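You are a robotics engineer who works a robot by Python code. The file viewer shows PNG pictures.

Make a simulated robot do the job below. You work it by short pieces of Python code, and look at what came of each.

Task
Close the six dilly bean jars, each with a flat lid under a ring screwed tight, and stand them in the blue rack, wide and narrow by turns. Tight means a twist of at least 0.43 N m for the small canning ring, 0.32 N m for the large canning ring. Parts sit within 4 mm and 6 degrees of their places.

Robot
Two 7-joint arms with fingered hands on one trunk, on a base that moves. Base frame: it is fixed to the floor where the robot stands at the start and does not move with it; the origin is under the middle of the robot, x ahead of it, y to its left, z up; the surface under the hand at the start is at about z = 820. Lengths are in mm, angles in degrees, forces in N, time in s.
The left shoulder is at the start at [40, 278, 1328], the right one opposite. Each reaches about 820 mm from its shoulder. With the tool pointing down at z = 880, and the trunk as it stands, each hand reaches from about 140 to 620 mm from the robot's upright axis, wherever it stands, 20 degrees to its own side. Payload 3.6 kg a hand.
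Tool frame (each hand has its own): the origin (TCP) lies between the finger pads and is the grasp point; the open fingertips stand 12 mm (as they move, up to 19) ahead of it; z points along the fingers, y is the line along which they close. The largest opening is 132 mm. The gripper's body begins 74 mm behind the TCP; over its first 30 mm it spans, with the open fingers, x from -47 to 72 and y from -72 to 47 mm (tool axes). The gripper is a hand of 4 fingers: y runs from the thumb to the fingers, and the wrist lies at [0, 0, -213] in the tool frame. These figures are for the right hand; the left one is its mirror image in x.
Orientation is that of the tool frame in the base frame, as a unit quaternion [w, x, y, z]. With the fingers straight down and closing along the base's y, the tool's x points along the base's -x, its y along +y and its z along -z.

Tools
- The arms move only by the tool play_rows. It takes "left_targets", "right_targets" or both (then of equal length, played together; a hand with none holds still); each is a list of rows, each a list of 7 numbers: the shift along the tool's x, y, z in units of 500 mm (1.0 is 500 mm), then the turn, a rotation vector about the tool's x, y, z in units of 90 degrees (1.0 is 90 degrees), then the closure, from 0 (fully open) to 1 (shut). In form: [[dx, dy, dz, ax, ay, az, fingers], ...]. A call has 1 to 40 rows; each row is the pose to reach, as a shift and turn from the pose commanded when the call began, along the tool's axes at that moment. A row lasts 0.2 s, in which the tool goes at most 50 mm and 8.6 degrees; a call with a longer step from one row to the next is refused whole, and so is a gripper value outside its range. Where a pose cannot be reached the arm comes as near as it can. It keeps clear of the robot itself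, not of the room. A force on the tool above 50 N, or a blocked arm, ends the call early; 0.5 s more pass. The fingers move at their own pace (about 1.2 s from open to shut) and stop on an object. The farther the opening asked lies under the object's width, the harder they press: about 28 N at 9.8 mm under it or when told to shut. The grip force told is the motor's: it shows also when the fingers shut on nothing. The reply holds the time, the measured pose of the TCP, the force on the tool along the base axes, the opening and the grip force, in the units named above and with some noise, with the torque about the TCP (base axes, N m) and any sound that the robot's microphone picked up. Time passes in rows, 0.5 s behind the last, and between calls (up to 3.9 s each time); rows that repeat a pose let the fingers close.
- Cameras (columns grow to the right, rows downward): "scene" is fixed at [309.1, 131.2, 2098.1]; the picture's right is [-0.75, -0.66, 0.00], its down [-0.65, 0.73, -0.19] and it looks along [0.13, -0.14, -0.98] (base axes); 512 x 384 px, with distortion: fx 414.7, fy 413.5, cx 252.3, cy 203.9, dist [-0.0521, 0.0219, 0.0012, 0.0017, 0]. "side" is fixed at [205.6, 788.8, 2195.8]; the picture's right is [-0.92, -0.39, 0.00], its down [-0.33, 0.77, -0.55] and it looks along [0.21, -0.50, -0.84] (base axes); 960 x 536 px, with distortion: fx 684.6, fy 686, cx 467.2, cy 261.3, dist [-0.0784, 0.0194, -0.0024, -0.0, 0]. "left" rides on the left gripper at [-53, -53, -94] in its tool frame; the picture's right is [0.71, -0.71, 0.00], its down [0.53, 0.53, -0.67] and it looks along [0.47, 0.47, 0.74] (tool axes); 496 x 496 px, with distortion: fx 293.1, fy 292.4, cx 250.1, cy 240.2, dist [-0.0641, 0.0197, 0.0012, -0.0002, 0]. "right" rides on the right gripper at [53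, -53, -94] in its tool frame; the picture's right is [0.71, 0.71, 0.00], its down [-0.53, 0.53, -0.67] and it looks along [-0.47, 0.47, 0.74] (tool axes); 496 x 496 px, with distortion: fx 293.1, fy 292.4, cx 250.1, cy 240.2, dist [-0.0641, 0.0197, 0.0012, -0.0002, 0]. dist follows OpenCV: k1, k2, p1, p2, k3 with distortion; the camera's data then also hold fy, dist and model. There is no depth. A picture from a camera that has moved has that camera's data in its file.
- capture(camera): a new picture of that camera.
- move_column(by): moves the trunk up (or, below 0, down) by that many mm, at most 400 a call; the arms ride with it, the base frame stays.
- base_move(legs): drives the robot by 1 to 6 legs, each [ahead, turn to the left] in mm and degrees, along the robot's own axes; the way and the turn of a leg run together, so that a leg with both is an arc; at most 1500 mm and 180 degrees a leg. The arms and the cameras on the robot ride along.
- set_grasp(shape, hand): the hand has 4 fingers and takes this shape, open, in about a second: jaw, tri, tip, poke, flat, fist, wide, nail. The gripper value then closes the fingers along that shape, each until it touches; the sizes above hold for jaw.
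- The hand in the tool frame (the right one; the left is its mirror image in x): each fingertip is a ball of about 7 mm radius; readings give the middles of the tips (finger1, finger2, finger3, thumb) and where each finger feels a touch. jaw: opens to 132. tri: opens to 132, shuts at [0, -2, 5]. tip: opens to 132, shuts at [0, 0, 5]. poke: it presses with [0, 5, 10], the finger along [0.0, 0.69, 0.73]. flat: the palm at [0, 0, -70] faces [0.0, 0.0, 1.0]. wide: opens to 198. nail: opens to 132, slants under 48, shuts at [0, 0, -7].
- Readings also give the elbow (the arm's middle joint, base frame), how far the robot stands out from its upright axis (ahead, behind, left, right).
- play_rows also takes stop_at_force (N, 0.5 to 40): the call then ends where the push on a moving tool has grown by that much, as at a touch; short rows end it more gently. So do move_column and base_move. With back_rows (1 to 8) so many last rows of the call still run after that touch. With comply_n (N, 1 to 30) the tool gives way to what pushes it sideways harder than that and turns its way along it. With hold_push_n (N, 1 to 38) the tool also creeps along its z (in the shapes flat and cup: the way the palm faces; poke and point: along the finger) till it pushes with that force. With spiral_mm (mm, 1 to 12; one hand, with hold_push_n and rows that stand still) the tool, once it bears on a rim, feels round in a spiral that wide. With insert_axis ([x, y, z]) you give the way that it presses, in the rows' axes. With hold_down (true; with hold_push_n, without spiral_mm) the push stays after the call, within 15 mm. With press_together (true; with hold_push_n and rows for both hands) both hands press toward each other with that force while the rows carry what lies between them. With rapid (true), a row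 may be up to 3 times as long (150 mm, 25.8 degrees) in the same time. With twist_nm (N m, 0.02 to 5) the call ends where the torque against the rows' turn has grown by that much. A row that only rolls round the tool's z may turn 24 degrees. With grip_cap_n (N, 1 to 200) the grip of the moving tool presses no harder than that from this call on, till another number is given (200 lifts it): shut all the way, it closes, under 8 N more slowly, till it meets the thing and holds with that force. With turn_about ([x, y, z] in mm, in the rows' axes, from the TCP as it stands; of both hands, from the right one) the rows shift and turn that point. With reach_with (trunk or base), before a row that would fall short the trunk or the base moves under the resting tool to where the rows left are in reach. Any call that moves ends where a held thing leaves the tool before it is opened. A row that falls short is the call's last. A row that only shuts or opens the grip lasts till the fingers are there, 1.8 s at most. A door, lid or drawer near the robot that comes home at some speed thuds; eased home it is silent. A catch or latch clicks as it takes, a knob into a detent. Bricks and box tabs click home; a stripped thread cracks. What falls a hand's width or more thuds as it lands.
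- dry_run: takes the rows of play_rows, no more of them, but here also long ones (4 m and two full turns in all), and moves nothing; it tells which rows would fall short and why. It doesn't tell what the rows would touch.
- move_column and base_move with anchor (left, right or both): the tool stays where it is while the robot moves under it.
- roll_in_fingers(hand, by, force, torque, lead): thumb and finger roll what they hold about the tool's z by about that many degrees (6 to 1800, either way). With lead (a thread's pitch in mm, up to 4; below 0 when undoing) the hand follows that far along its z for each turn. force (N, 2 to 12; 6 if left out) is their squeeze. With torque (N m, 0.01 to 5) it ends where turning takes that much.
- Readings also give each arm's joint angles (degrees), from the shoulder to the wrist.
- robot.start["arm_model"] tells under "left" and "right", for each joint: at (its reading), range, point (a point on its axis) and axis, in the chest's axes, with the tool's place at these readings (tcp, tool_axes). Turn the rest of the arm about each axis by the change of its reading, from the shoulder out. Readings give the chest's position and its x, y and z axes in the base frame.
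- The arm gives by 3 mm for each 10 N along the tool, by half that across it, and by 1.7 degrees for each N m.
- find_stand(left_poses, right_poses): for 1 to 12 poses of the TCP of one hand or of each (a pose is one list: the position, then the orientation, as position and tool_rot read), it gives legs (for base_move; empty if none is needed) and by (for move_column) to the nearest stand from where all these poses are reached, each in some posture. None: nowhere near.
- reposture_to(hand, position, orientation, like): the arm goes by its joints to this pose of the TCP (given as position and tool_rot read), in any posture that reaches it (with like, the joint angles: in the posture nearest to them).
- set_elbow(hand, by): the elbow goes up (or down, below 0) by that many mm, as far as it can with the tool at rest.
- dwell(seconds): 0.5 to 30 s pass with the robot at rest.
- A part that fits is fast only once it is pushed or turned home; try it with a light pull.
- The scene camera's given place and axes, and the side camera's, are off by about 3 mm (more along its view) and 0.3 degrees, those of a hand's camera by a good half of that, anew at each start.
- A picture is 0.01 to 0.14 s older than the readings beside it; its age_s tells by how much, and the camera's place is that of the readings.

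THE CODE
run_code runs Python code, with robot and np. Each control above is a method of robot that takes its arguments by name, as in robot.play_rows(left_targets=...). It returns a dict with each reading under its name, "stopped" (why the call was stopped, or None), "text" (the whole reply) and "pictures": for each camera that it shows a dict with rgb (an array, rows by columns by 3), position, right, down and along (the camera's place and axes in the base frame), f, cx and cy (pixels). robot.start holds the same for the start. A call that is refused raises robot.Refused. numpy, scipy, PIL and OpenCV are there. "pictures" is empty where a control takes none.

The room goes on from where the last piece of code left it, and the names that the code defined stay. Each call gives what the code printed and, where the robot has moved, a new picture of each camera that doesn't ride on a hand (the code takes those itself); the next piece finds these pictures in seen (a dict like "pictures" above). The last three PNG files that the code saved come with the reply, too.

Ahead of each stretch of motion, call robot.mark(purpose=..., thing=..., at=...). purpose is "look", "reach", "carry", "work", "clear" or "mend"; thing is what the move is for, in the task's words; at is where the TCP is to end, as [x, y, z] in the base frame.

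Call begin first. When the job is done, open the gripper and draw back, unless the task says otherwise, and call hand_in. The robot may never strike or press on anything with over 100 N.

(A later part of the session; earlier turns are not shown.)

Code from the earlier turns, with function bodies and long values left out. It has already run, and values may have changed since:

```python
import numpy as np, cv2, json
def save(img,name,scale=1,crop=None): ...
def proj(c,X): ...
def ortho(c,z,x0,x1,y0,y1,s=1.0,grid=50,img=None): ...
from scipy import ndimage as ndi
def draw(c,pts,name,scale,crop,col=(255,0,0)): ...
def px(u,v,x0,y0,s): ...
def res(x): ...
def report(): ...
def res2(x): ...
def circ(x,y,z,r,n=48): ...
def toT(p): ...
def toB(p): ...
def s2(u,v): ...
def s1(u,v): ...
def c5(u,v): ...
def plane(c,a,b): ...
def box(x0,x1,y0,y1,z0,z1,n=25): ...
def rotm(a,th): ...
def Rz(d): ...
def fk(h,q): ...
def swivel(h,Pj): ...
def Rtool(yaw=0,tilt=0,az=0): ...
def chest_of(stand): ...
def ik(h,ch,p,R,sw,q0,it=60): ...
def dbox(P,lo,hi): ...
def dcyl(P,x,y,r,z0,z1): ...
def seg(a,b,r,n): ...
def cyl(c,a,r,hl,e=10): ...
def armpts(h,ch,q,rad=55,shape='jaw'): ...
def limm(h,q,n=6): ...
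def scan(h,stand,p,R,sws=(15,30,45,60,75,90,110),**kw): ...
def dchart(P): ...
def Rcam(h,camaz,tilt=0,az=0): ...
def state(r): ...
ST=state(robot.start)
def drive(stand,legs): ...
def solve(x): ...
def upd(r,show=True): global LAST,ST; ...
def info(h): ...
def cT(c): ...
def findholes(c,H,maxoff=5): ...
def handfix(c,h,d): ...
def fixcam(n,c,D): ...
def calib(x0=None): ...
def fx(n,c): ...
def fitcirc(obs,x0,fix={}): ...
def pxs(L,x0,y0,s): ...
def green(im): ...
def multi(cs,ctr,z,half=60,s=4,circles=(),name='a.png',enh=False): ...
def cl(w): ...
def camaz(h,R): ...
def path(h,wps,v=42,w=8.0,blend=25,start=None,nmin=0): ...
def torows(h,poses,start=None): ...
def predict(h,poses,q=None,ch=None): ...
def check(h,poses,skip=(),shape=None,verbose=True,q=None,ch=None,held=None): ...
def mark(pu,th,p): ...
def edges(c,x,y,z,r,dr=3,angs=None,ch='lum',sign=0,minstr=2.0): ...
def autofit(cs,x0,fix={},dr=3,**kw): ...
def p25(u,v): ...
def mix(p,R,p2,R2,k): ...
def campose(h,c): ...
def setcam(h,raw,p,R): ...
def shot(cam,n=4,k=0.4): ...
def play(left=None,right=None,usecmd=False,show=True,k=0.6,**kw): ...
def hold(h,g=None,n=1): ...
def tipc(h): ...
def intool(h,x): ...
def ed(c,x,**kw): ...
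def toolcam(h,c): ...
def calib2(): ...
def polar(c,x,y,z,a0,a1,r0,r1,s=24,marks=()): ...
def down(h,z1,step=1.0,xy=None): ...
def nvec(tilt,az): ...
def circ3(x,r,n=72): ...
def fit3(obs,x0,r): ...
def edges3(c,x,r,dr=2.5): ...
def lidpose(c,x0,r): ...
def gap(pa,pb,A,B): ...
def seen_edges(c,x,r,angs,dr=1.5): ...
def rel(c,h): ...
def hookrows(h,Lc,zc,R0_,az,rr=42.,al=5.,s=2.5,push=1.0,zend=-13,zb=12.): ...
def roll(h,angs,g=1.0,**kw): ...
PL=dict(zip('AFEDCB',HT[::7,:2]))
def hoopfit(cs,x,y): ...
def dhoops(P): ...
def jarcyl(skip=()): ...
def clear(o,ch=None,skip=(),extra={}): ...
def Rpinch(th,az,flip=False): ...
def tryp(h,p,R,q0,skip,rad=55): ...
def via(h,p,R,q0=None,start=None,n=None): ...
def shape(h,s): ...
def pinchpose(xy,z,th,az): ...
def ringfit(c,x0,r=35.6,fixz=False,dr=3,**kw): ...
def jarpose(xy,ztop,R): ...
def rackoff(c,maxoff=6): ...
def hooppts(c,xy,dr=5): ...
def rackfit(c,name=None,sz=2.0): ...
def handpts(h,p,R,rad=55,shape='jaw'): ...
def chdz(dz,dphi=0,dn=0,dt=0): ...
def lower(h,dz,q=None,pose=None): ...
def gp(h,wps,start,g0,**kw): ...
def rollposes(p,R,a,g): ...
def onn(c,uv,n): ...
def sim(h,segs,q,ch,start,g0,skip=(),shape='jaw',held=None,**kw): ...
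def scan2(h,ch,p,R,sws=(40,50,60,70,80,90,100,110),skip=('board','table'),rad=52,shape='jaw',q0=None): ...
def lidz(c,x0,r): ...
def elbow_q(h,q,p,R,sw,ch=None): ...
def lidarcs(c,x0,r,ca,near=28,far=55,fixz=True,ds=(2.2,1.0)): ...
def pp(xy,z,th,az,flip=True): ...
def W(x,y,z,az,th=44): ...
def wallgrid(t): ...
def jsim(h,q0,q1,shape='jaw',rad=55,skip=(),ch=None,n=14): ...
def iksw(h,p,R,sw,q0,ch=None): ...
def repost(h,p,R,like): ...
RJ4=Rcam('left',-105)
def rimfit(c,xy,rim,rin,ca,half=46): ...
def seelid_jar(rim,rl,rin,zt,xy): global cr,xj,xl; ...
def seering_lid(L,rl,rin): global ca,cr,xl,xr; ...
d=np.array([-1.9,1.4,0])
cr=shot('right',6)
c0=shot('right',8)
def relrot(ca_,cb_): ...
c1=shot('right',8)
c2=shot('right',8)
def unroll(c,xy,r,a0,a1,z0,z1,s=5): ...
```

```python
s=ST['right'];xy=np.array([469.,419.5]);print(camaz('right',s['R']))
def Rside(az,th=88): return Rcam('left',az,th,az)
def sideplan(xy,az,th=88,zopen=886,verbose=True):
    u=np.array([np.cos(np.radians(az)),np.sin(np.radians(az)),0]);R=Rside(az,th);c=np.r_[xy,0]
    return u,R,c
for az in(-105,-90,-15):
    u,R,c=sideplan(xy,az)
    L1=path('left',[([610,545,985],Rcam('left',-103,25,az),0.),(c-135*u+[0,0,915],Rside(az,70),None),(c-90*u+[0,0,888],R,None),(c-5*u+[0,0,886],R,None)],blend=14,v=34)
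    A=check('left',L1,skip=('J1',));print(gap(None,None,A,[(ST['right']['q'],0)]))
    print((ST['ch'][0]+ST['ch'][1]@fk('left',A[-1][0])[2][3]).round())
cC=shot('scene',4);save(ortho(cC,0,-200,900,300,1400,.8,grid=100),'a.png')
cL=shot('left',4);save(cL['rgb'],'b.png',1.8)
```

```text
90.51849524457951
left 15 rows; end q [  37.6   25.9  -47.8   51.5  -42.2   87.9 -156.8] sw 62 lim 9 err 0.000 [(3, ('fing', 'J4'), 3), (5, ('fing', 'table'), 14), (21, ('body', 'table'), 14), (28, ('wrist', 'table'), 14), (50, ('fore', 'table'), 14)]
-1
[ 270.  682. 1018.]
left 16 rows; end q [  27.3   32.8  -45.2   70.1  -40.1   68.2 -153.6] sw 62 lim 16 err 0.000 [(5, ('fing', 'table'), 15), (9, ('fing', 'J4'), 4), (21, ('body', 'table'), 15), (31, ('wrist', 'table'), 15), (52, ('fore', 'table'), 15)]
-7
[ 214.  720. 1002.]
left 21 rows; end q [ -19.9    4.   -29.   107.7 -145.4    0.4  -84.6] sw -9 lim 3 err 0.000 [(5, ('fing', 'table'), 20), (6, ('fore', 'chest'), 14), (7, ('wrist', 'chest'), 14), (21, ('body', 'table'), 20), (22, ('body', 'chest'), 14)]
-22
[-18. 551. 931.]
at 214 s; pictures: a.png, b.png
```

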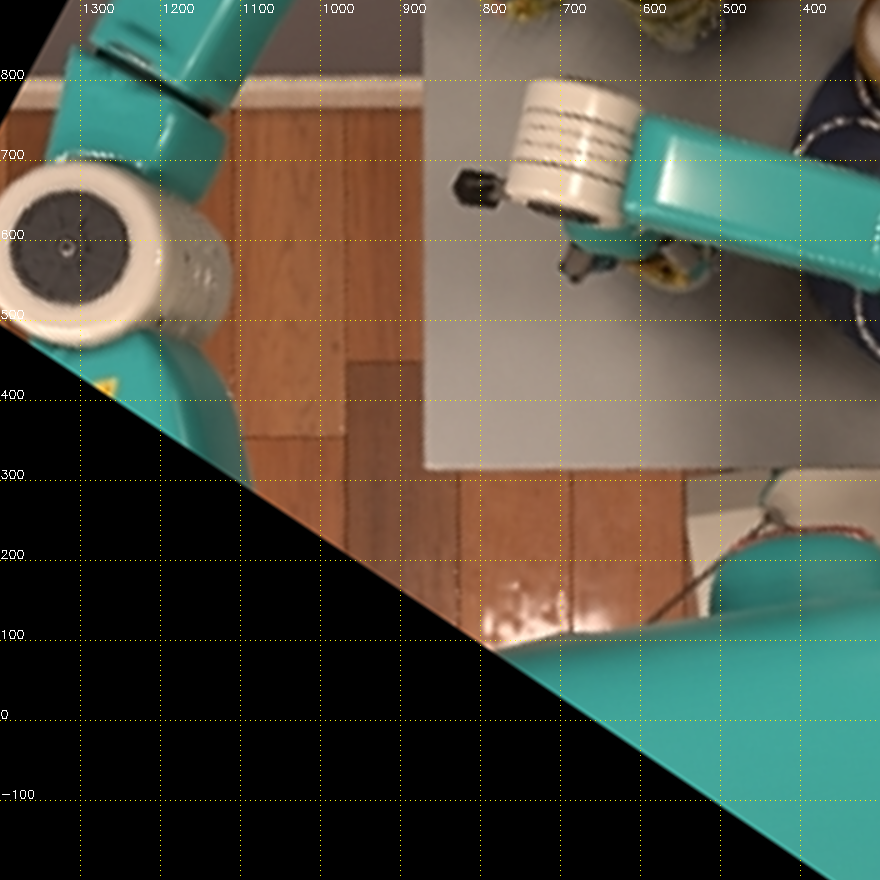

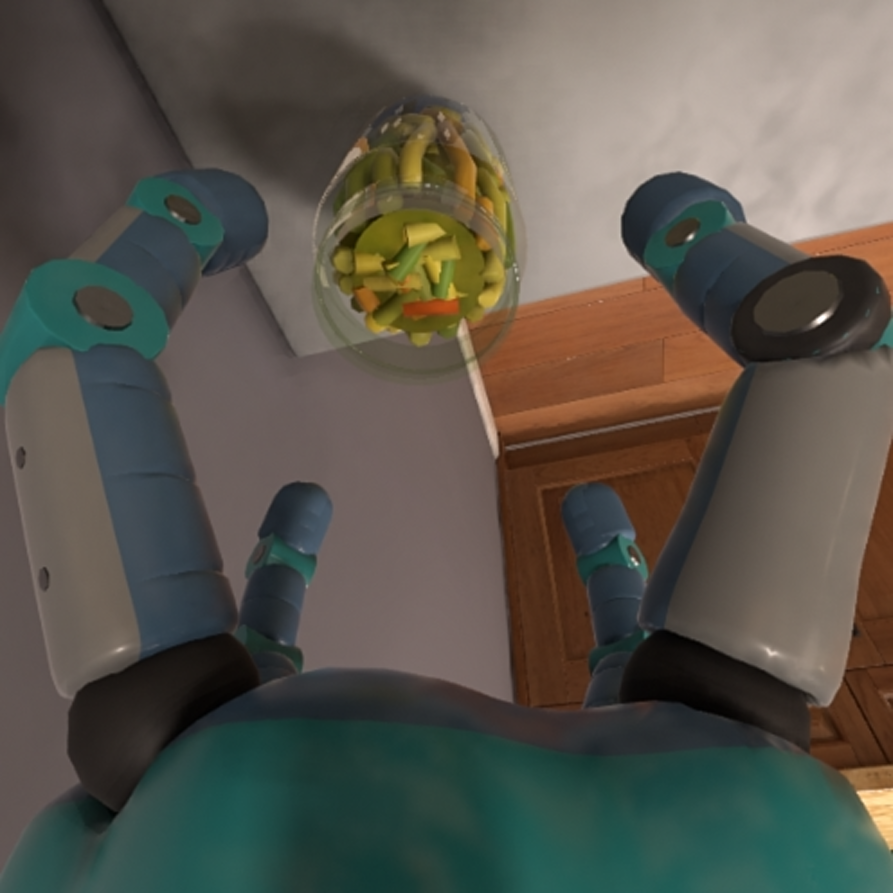

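```python
r=roll('right',np.array([-.6,-1,-1,-1,-1,-1]),hold_push_n=3)
c3=shot('right',8);relrot(c0,c3)
s=ST['right'];xr=autofit([c3],[*(s['p']+[0,0,3.5]),28.5],{3:28.5},ch='rb',sign=1)[0];print(xr,s['p'])
xy=xr[:2]+[.5,1.0];az=-100;u,R,c=sideplan(xy,az)
def gap2(qa,ra,qb,rb):
    oa=armpts('left',ST['ch'],qa,ra,ST['left']['shape']);ob=armpts('right',ST['ch'],qb,rb,ST['right']['shape']);out=[]
    for k,X in oa.items():
        for j,Y in ob.items(): out.append((round((np.linalg.norm(X[:,None,:3]-Y[None,:,:3],axis=2)-X[:,None,3]-Y[None,:,3]).min()),k,j))
    return sorted(out)[:2]
L1=path('left',[([590,560,1010],Rcam('left',-103,25,az),0.),(c-140*u+[0,0,935],Rside(az,65),None),(c-105*u+[0,0,888],R,None),(c-70*u+[0,0,886],R,None)],blend=14,v=34)
A=check('left',L1);print(min(gap2(q,73,s['q'],39) for q,_ in A))
L2=gp('left',[(c+[0,0,885],R,0.)],L1[-1][:2],0.,v=12);A2=check('left',L2,q=A[-1][0],skip=('J1',));print([gap2(q,73,s['q'],39)[0] for q,_ in A2])
qc=predict('left',[(c+[0,0,879],R,0)],q=A2[-1][0])[0][0]
print([gap2(qc,61.5,q,39)[0] for q,_ in predict('right',rollposes(s['p'],s['R'],40,1))])
```

```text
t=215.3 None | turned 0.5 {'left_mean force': [0.14, 0.11, -0.09], 'right_mean force': [-1.54, 0.6, 4.14]}
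right p [468.9 420.2 944.5] tilt 0.0 q [  58.8   -9.3  -44.4   72.6   39.7 -110.7  122.5] sw 38 w 65.5 g 27.8 F [-1.8  0.2  3.9] M [-0.02  0.06  0.04] [(-11, 'fing', 'J1'), (60, 'fore0', 'knob')]
jar lags the hand by 2.7 deg (match 0.90, dz -0.2)
[469.  420.5 949.8  28.5] [468.4 420.2 944. ]
left 14 rows; end q [  37.    31.7  -47.1   48.5  -37.9   90.9 -159.7] sw 68 lim 12 err 0.000 [(5, ('fing', 'table'), 13), (21, ('body', 'table'), 13), (29, ('fing', 'J4'), 4), (36, ('fing', 'J1'), 13), (61, ('fing', 'J5'), 0)]
[(26, 'fing', 'cam'), (59, 'fing', 'body')]
left 8 rows; end q [  34.2   29.2  -48.6   59.5  -40.    79.8 -155.8] sw 63 lim 13 err 0.000 [(4, ('fing', 'table'), 7), (20, ('body', 'table'), 7), (27, ('wrist', 'table'), 7), (50, ('fore', 'table'), 7), (72, ('fing', 'plate'), 7)]
[(25, 'fing', 'fing'), (18, 'fing', 'fing'), (11, 'fing', 'fing'), (6, 'fing', 'fing'), (4, 'fing', 'fing'), (3, 'fing', 'fing'), (1, 'fing', 'fing'), (0, 'fing', 'fing')]
[(6, 'fing', 'fing'), (4, 'fing', 'fing'), (4, 'fing', 'fing'), (4, 'fing', 'fing')]
at 215 s; pictures: scene, side, a.png
```

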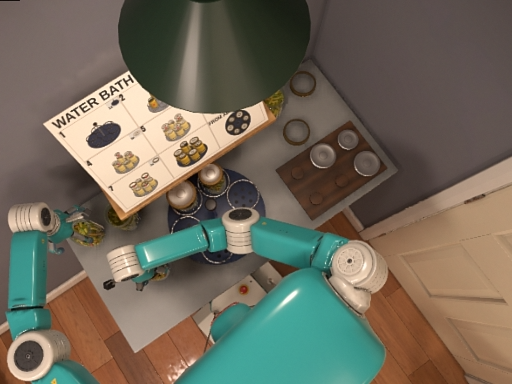

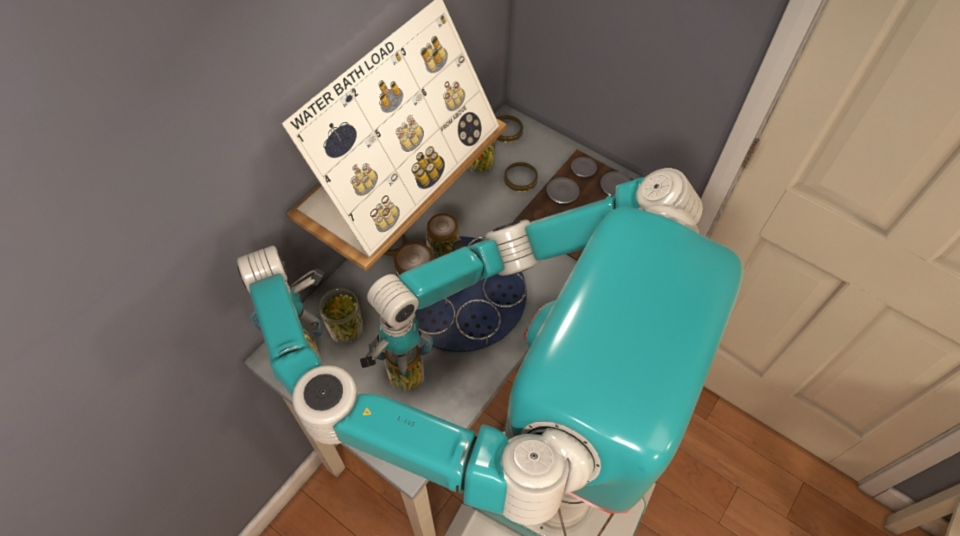

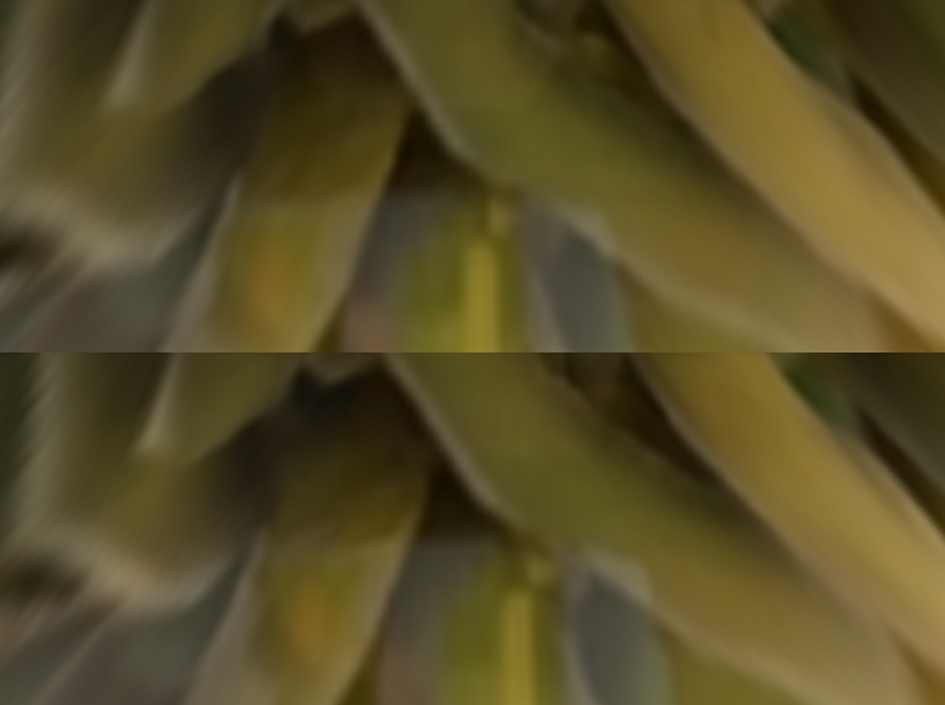

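```python
az=-92;u,R,c=sideplan(xy,az,90.5)
L1=path('left',[([590,560,1012],Rcam('left',-101,25,az),0.),(c-140*u+[0,0,935],Rside(az,65),None),(c-105*u+[0,0,892],R,None),(c-62*u+[0,0,888],R,None)],blend=14,v=34)
A=check('left',L1);print(min(gap2(q,73,s['q'],39) for q,_ in A))
L2=gp('left',[(c-9*u+[0,0,884.5],R,0.)],L1[-1][:2],0.,v=12);A2=check('left',L2,q=A[-1][0],skip=('J1',));print([gap2(q,73,s['q'],39)[0] for q,_ in A2])
qc=predict('left',[(c-9*u+[0,0,878],R,0)],q=A2[-1][0])[0][0]
print([gap2(qc,60,q,39)[0] for q,_ in predict('right',rollposes(s['p'],s['R'],40,1))])
print(robot.dry_run(left_targets=torows('left',L1+L2))['text'][:600])
```

```text
left 14 rows; end q [  29.1   35.4  -44.3   61.2  -35.2   80.  -158. ] sw 67 lim 14 err 0.000 [(7, ('fing', 'table'), 13), (19, ('body', 'table'), 13), (31, ('fing', 'J1'), 13), (36, ('fing', 'J4'), 4), (61, ('fing', 'J5'), 0)]
[(22, 'fing', 'cam'), (54, 'fing', 'body')]
left 6 rows; end q [  28.7   31.7  -46.1   65.4  -37.3   73.  -156.6] sw 63 lim 14 err 0.000 [(4, ('fing', 'table'), 5), (16, ('body', 'table'), 5), (22, ('wrist', 'table'), 5), (46, ('fore', 'table'), 5), (75, ('fing', 'J5'), 5)]
[(18, 'fing', 'fing'), (12, 'fing', 'fing'), (8, 'fing', 'fing'), (7, 'fing', 'fing'), (6, 'fing', 'fing'), (6, 'fing', 'fing')]
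[(8, 'fing', 'fing'), (6, 'fing', 'fing'), (6, 'fing', 'fing'), (5, 'fing', 'fing')]
every row is in reach
left fingertips at the last pose, as now bent (base frame): [[598.0, 288.0, 923.0], [598.0, 287.0, 844.0], [521.0, 309.0, 843.0], [522.0, 310.0, 923.0]]
at 215 s; pictures: scene, side
```

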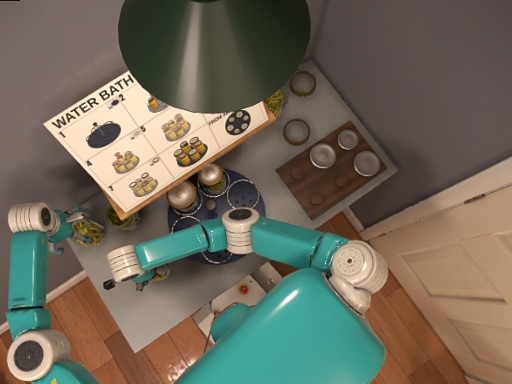

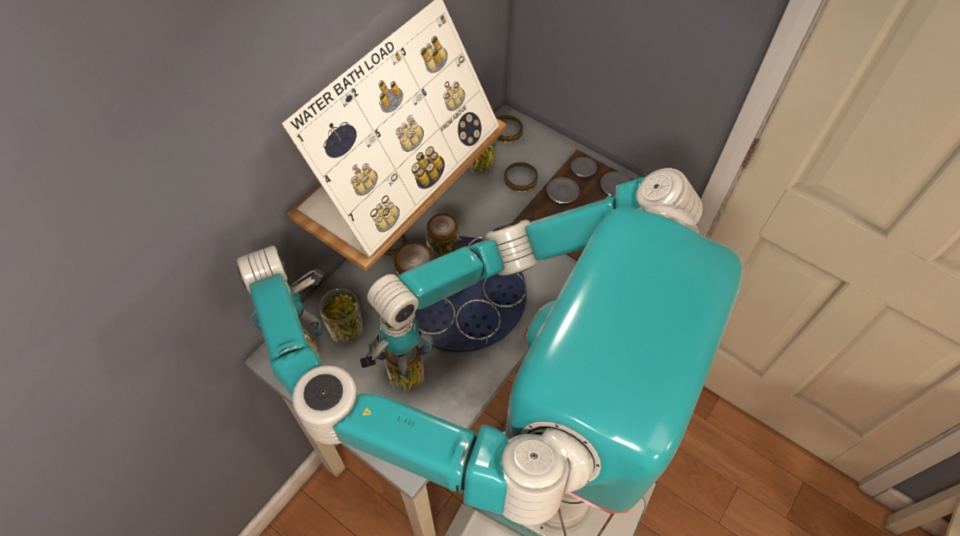

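```python
L1=path('left',[([590,560,1012],Rcam('left',-101,25,az),0.),(c-140*u+[0,0,938],Rside(az,65),None),(c-105*u+[0,0,896],R,None),(c-62*u+[0,0,891],R,None)],blend=14,v=34)
mark('reach','dilly bean jar',c-9*u+[0,0,879])
play(left=L1)
cL=shot('left',8);sL=ST['left'];print(sL['p'],sL['p']+sL['tips']@sL['R'].T)
draw(cL,np.vstack([circ(*xy,z,39.5) for z in(830,870,910)]+[circ(*xy,822,34)]),'a.png',2,(0,0,496,496))
```

```text
t=218.6   {'right_touch': [[34.9, -0.7, 5.6], [0.5, 35.7, 3.0], [-36.1, -0.1, 4.3], [0.3, -34.5, 4.2]], "left joints allow a turn about the tool's z of": [20.0, -360.0]}
   off [0.1 0.5 0.1] left p [471.7 483.8 891.1] tilt 90.6 q [  28.3   35.4  -42.4   62.5  -36.7   80.  -156.7] sw 65 w 132.0 g 0.0 F [ 0.9  0.4 -0.2] M [ 0.01 -0.01 -0.01] [(11, 'fing', 'table'), (23, 'body', 'table')]
[471.4 483.3 891.4] [[523.1 475.6 942.4]
 [523.  474.5 839.3]
 [419.  479.  840. ]
 [419.7 480.4 943.1]]
at 219 s; pictures: scene, side, a.png
```

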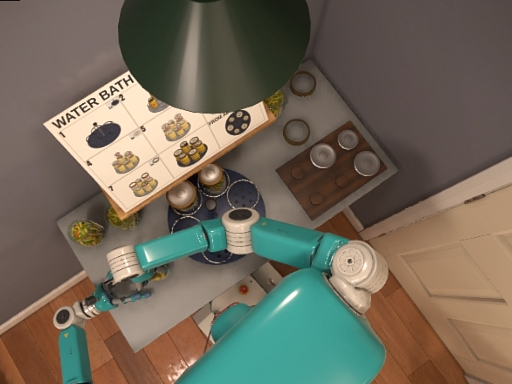

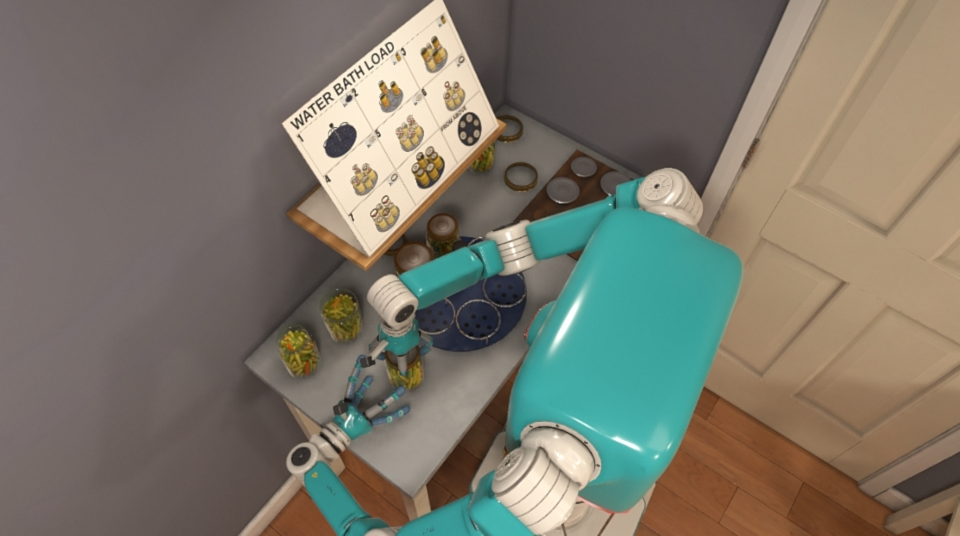

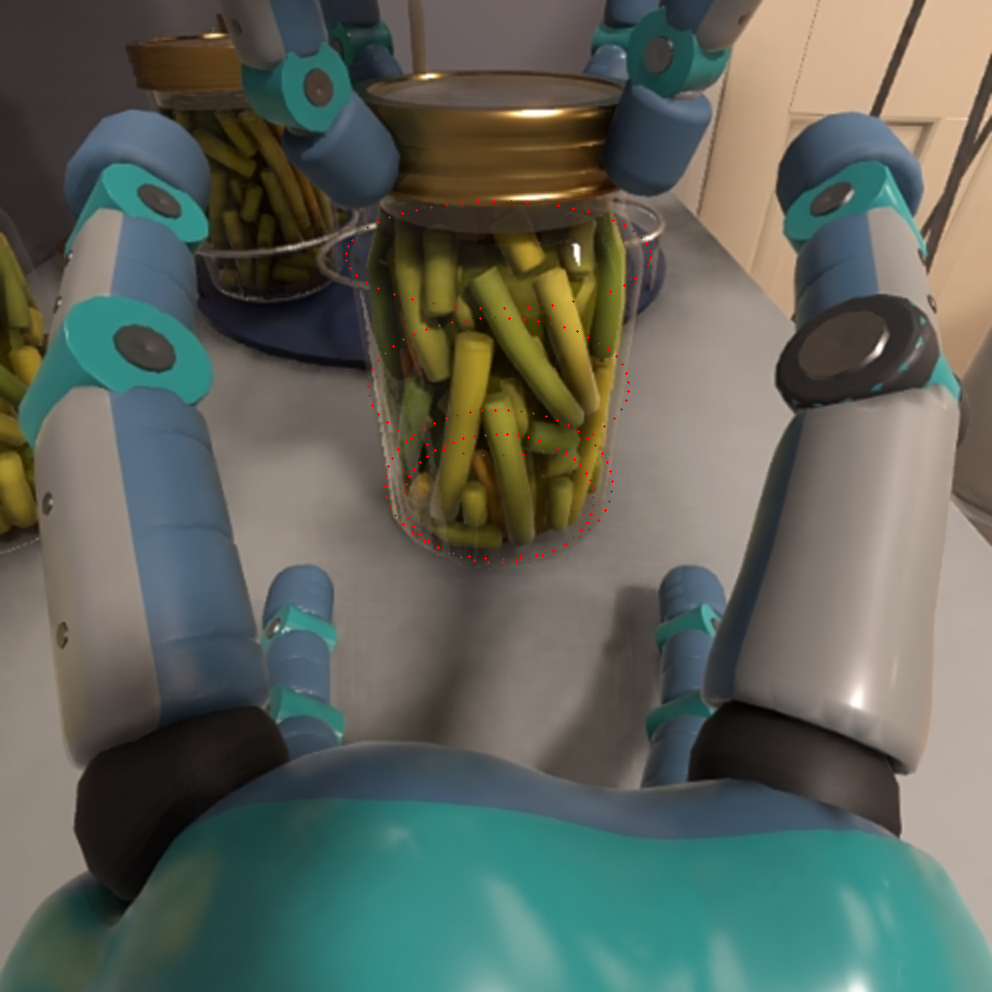

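```python
s=ST['right'];pR=s['p'].copy();RR=s['R']
L2=path('left',[(c-45*u+[0,0,887.5],R,0.),(c-10*u+[0,0,887],R,0.)],v=9,blend=3)
play(left=L2,right=[(pR+[0,0,k],RR,1.) for k in(4,9,13)],stop_at_force=15)
cL=shot('left',6);save(cL['rgb'],'a.png',2)
```

```text
t=221.3   {'right_touch': [[35.2, -0.5, 5.2], [0.3, 35.3, 3.7], [-35.2, 0.1, 5.8], [-0.2, -34.8, 3.9]], "left joints allow a turn about the tool's z of": [20.0, -360.0], "right joints allow a turn about the tool's z of": [10.0, -310.0]}
   off [ 1.8  0.3 -1.9] left p [470.9 431.7 885.9] tilt 90.5 q [  28.4   31.6  -45.2   65.5  -38.    73.2 -156.2] sw 62 w 132.0 g 0.2 F [-0.4 -0.2  0.6] M [ 0.   -0.01 -0.02] [(4, 'fing', 'J1'), (6, 'fing', 'table')]
   off [ 0.8  0.  -5. ] right p [469.4 420.2 952.2] tilt 0.1 q [  62.    -6.8  -47.8   73.4   45.7 -109.1  126. ] sw 44 w 65.5 g 27.4 F [-1.   0.4 -7.7] M [-0.01 -0.01  0.02] [(-8, 'fing', 'J1'), (62, 'fore0', 'knob')]
at 221 s; pictures: scene, side, a.png
```

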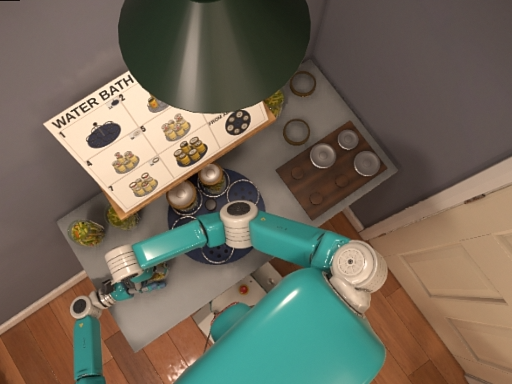

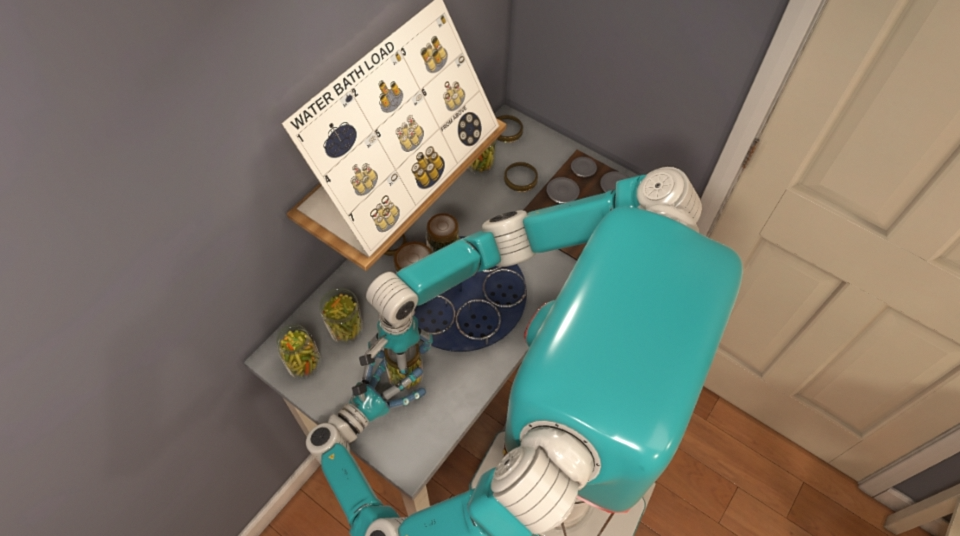

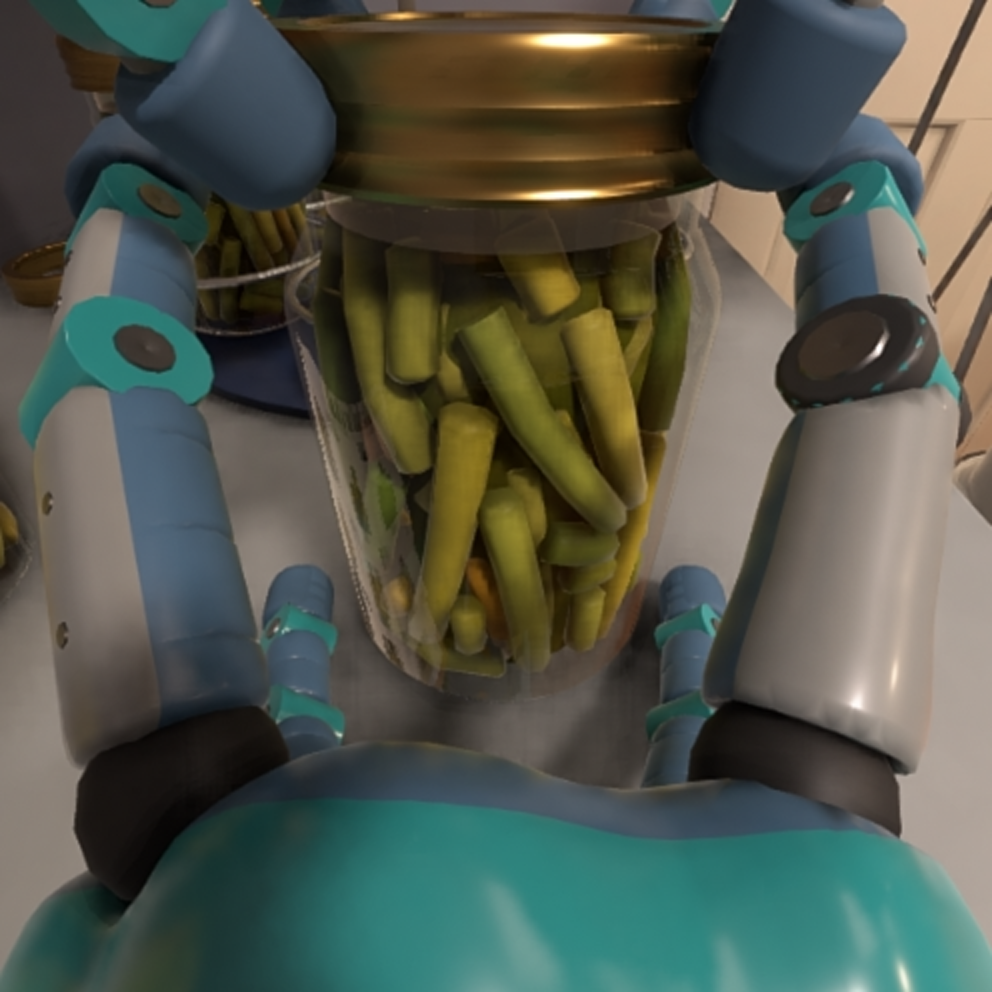

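```python
sL=ST['left'];pL=sL['p']+[-1.3,-1,-2]
play(left=[(sL['p']+[-1.3,-1,-.5],R,cl(120)),(pL,R,cl(112)),(pL,R,1.),(pL,R,1.)],grip_cap_n=200)
print(LAST.get('left_touch'),ST['right']['F'],ST['right']['M'])
cL0=shot('left',6);save(cL0['rgb'],'a.png',2);c4=shot('right',8)
```

```text
t=222.8   {'left_mean force': [0.63, -0.25, 0.05], 'left_touch': [[-53.1, -0.7, 7.9], [1.7, 56.8, 7.9], [56.7, 1.8, 8.1], [-1.2, -53.6, 6.7]], 'right_mean force': [-0.97, -0.5, -7.21], 'right_touch': [[34.6, 0.7, 4.4], [0.4, 35.6, 4.3], [-36.3, 0.3, 4.9], [0.2, -34.8, 4.1]], "left joints allow a turn about the tool's z of": [20.0, -360.0]}
   off [-0.1 -0.6  1.7] left p [469.6 430.2 884.2] tilt 90.5 q [  28.5   31.4  -45.4   65.1  -38.1   73.7 -156.3] sw 62 w 107.2 g 28.1 F [0.7 0.8 0.4] M [-0.05  0.03  0.05] [(-5, 'fing', 'J1'), (12, 'fing', 'table')]
[[-53.1, -0.7, 7.9], [1.7, 56.8, 7.9], [56.7, 1.8, 8.1], [-1.2, -53.6, 6.7]] [-1.   0.  -7.6] [ 0. -0. -0.]
at 223 s; pictures: scene, side, a.png
```

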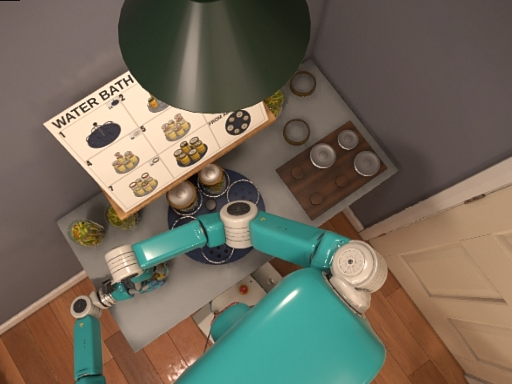

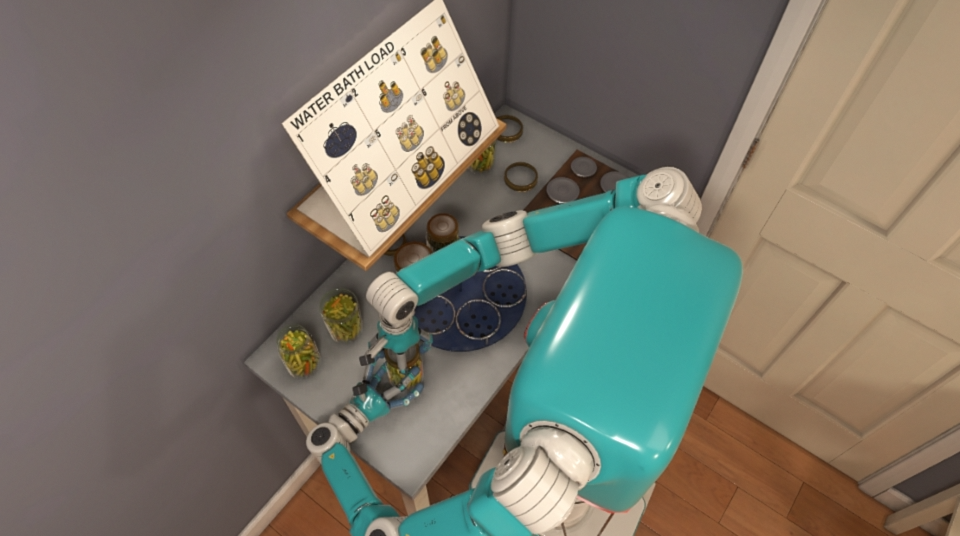

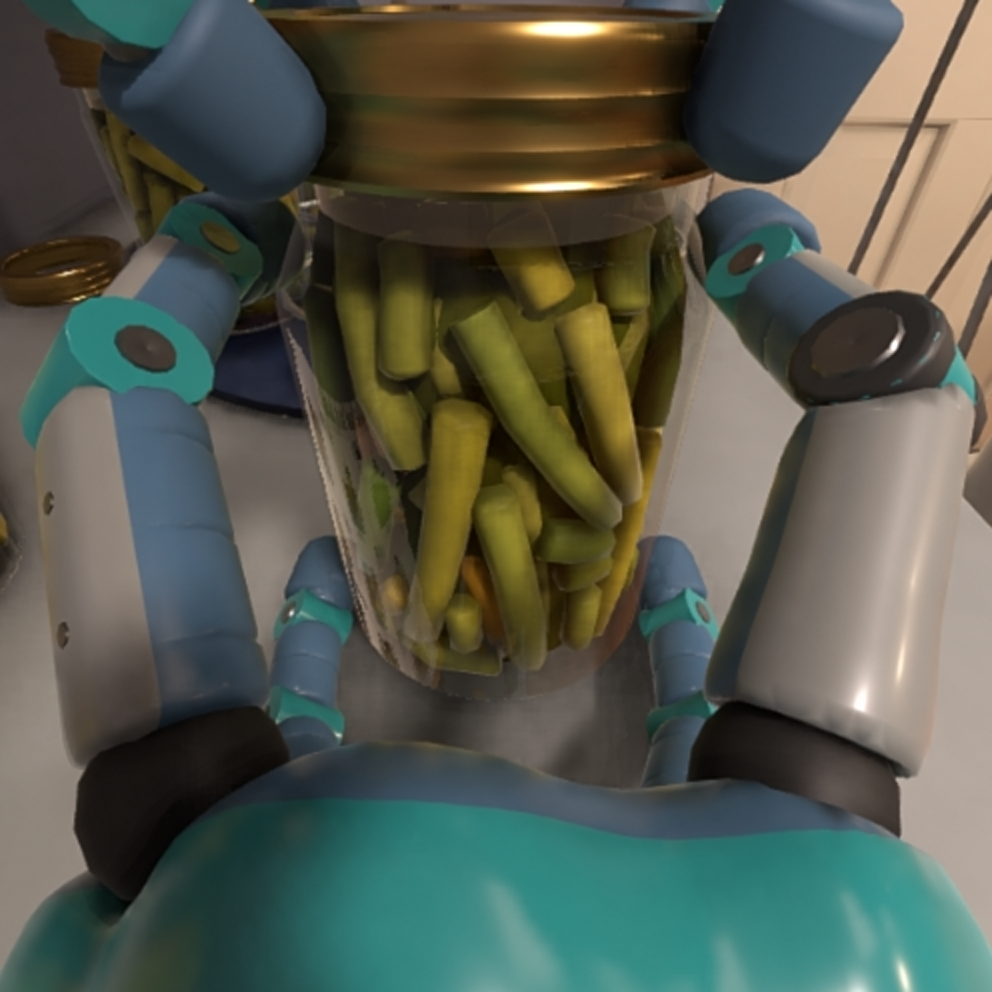

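```python
mark('work','small canning ring',ST['right']['p'])
r=roll('right',np.r_[1,2,3,3.5,3.5,3.5],twist_nm=0.62)
print(ST['left']['M'].round(2).tolist(),ST['left']['F'])
c5=shot('right',8);relrot(c4,c5)
```

```text
t=225.3 None | turned 2.6 {'left_mean force': [1.92, -1.09, 0.67], 'right_mean force': [-2.25, 1.11, -7.73]}
right p [469.4 419.7 952.4] tilt 0.4 q [  64.9   -4.5  -51.7   73.3   51.5 -106.5  131.2] sw 50 w 65.5 g 27.9 F [-3.   0.9 -6.9] M [0.09 0.04 0.45] [(-8, 'fing', 'J1'), (66, 'fore0', 'knob')]
[-0.02, 0.11, -0.38] [ 3.  -0.1  0.6]
jar lags the hand by 1.3 deg (match 0.94, dz 0.2)
at 225 s; pictures: scene, side, a.png
```

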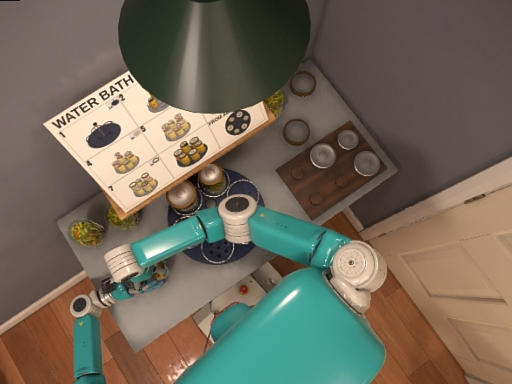

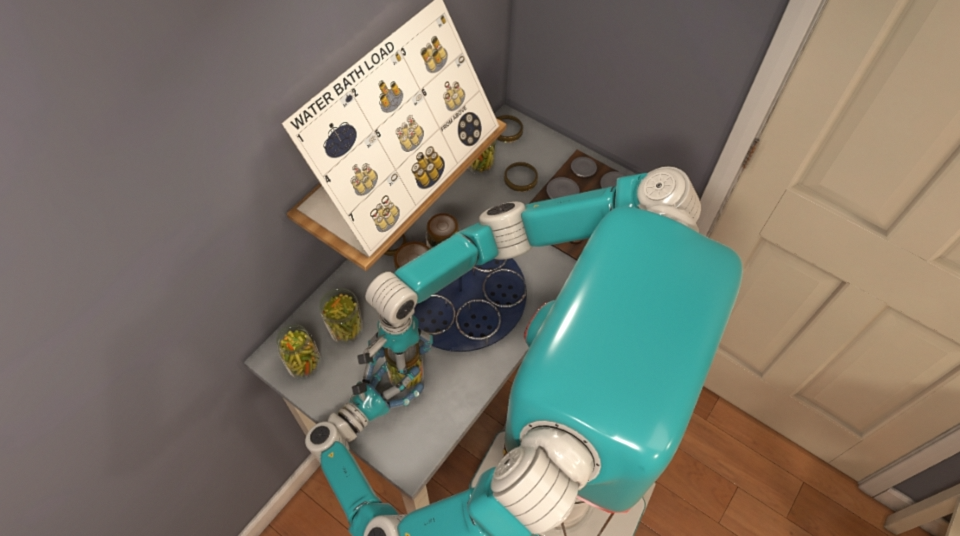

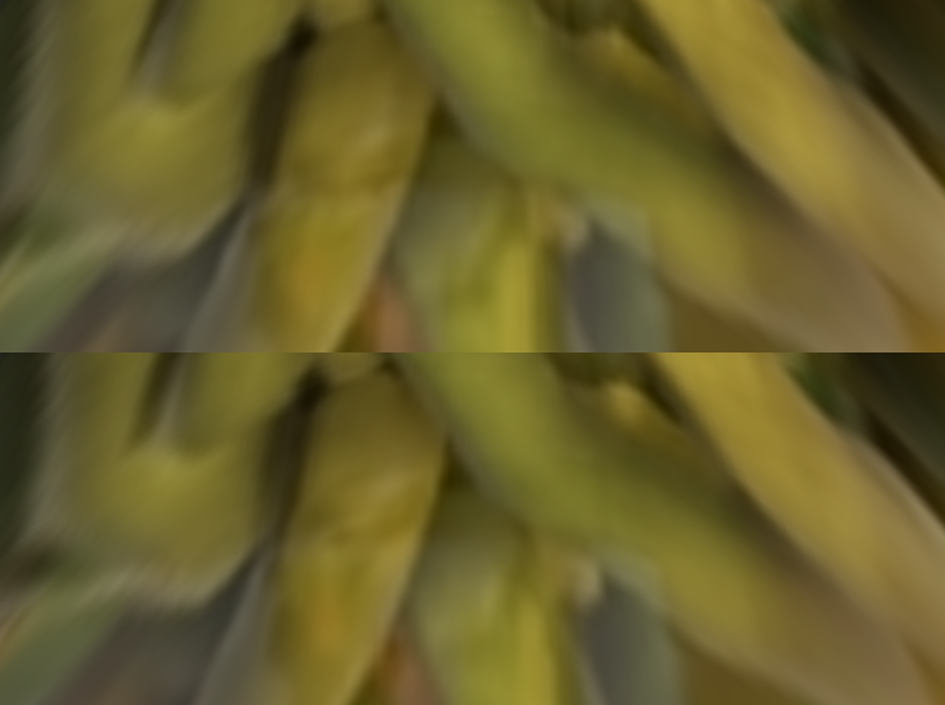

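```python
r=roll('right',np.r_[1,2,2.6,2.6,2.6],twist_nm=0.22)
print(ST['left']['M'].round(2).tolist(),ST['left']['F'])
c6=shot('right',8);relrot(c4,c6)
```

```text
t=226.9 stopped in row 4 (right hand): the torque grew by the amount asked; the commanded pose is now the measured one | turned 1.5 {}
right p [468.6 419.4 952.6] tilt 0.2 q [  67.    -2.7  -55.    73.8   55.8 -103.9  134.7] sw 55 w 65.5 g 28.4 F [-2.2  0.1 -4.9] M [0.04 0.09 0.3 ] [(-9, 'fing', 'J1'), (66, 'elbow', 'knob')]
[0.01, 0.04, -0.28] [ 2.2 -0.6 -0.1]
jar lags the hand by 2.0 deg (match 0.92, dz 0.6)
at 227 s; pictures: scene, side, a.png
```

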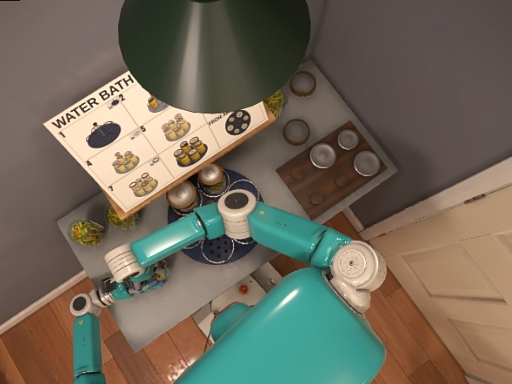

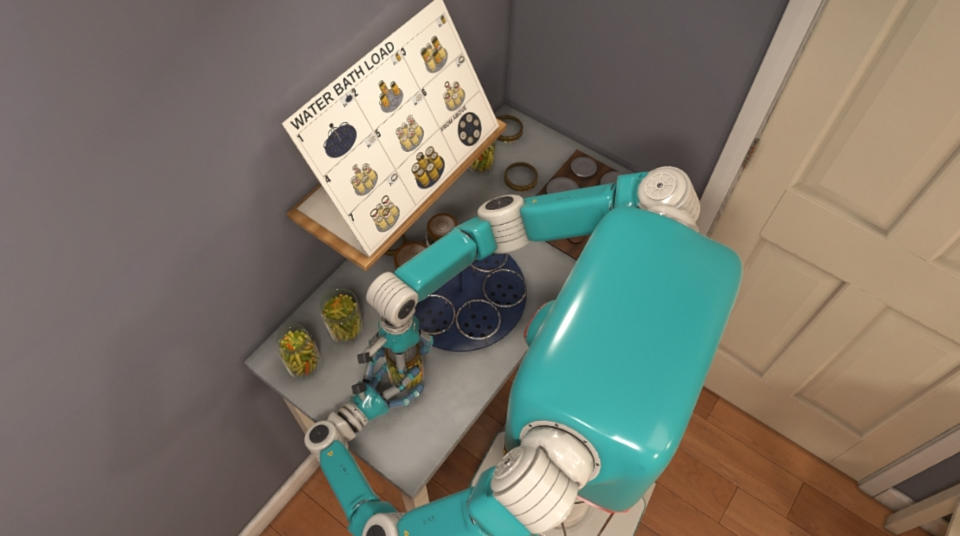

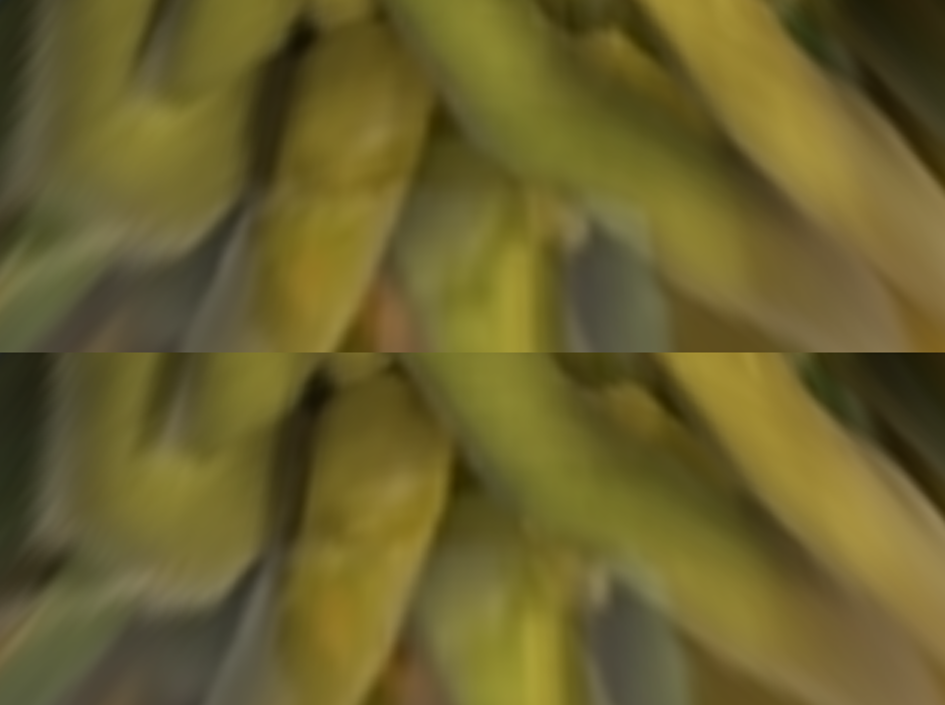

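```python
sL=ST['left'];pL=sL['p'].copy();s=ST['right'];pR=s['p'].copy();print(camaz('right',s['R']))
LA=[(pL,R,cl(114)),(pL+[0,0,.8],R,cl(125))]
LA+=gp('left',[(pL-60*u+[0,0,4],R,None),(pL-95*u+[0,0,25],Rside(az,85),None),([505,570,985],Rside(az,50),None),([590,555,1015],Rcam('left',-101,20,az),None),([664,529,1000],RJ4,cl(100))],LA[-1][:2],cl(125),blend=12,v=30)
A=check('left',LA,skip=('J1',))
RF=Rcam('right',150);oR=s['R'].T@(np.r_[autofit([c6],[*(pR+[0,0,4.5]),28.5],{3:28.5},ch='rb',sign=1)[0][:3]]-pR);print(oR)
RA=path('right',[(np.r_[pR[:2],998],Rcam('right',100),1.),([490,345,998],Rcam('right',135),1.),([*PL['F'],997],RF,1.)],blend=10,v=26)
RA=hold('right',1.,6)+RA
B=check('right',[(a,b,cl(65)) for a,b,c in RA],skip=('J1',),held=(40,-124,5))
print([gap2(A[min(i,len(A)-1)][0],69,B[min(i,len(B)-1)][0],39)[0][0] for i in range(max(len(A),len(B)))])
sim('right',[([*PL['F'],951],RF,cl(80))],B[-1][0],ST['ch'],RA[-1][:2],cl(65),skip=('J1',));
```

```text
85.81133449240548
left 18 rows; end q [  84.    27.8  -74.6   47.8  -90.4   86.  -122.3] sw 91 lim 15 err 0.000 [(6, ('fing', 'table'), 1), (15, ('body', 'table'), 0), (22, ('wrist', 'table'), 0), (39, ('fing', 'J4'), 17), (46, ('fore', 'table'), 0)]
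[ 0.5  0.3 -5.2]
right 17 rows; end q [  65.6   23.8  -54.5   99.4   70.3 -106.4   72.7] sw 65 lim 8 err 0.000 [(8, ('held', 'hoops'), 15), (18, ('held', 'J2'), 16), (22, ('body', 'shelf'), 16), (30, ('fore0', 'shelf'), 16), (31, ('fing', 'knob'), 16)]
[10, 10, 10, 16, 34, 46, 52, 61, 72, 80, 89, 96, 107, 127, 150, 156, 157, 156]
right 3 rows; end q [  61.8   23.3  -58.1   97.6   65.8 -101.9   70.7] sw 65 lim 10 err 0.000 [(25, ('fing', 'J2'), 2), (26, ('fing', 'knob'), 2), (29, ('body', 'shelf'), 0), (29, ('fore0', 'shelf'), 0), (29, ('wrist', 'shelf'), 2)]
at 227 s; pictures: none, as the robot has not moved
```

```python
mark('carry','dilly bean jar',[*PL['F'],952])
play(left=LA,right=RA)
def seeplace(k,rin):
    global cr,xr,d
    cr=shot('right',8);s=ST['right']
    xr,n_,e=autofit([cr],[*(s['p']+[0,0,4]),rin],{3:rin},ch='rb',sign=1);print('ring',xr,n_,e,intool('right',xr))
    d=rackfit(cr,'a.png');print('ring off place',xr[:2]-d[:2]-PL[k],'tcp off',s['p'][:2]-d[:2]-PL[k],np.round(s['R'][:,2],3).tolist())
seeplace('F',28.5)
```

```text
t=231.8   {'right_touch': [[35.0, 0.1, 5.0], [-0.2, 36.4, 4.3], [-36.1, -0.6, 5.4], [0.7, -35.2, 3.7]], "left joints allow a turn about the tool's z of": [40.0, -290.0], "right joints allow a turn about the tool's z of": [100.0, -250.0]}
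   off [ 1.6 -3.4  0.5] left p [ 665.   527.  1000.3] tilt 0.1 q [  84.1   26.9  -73.6   46.6  -91.2   86.7 -123.2] sw 90 w 97.6 g 0.0 F [ 0.3 -0.  -0.2] M [ 0.03 -0.01  0.  ] [(42, 'fing', 'J4'), (49, 'cam', 'shelf')]
   off [ 0.4 -0.9 -0.7] right p [504.8 279.3 996.6] tilt 0.2 q [ 71.6  27.9 -61.9 100.1  76.4 -99.4  75.6] sw 75 w 65.4 g 27.6 F [-0.3 -0.7 -6.5] M [ 0.02 -0.04  0.  ] [(22, 'body', 'shelf'), (32, 'fing', 'knob')]
ring [ 504.2  279.8 1002.6   28.5] [60] 0.2 [ 0.7  0.2 -5.5]
rack seen off by [ 0.7  1.5 -0.3] holes 4 hoops {'F': 11, 'E': 20, 'D': 16} med 0.32
ring off place [-1.1 -1.6] tcp off [-1.1 -2.3] [0.003, -0.004, -1.0]
at 232 s; pictures: scene, side, a.png
```

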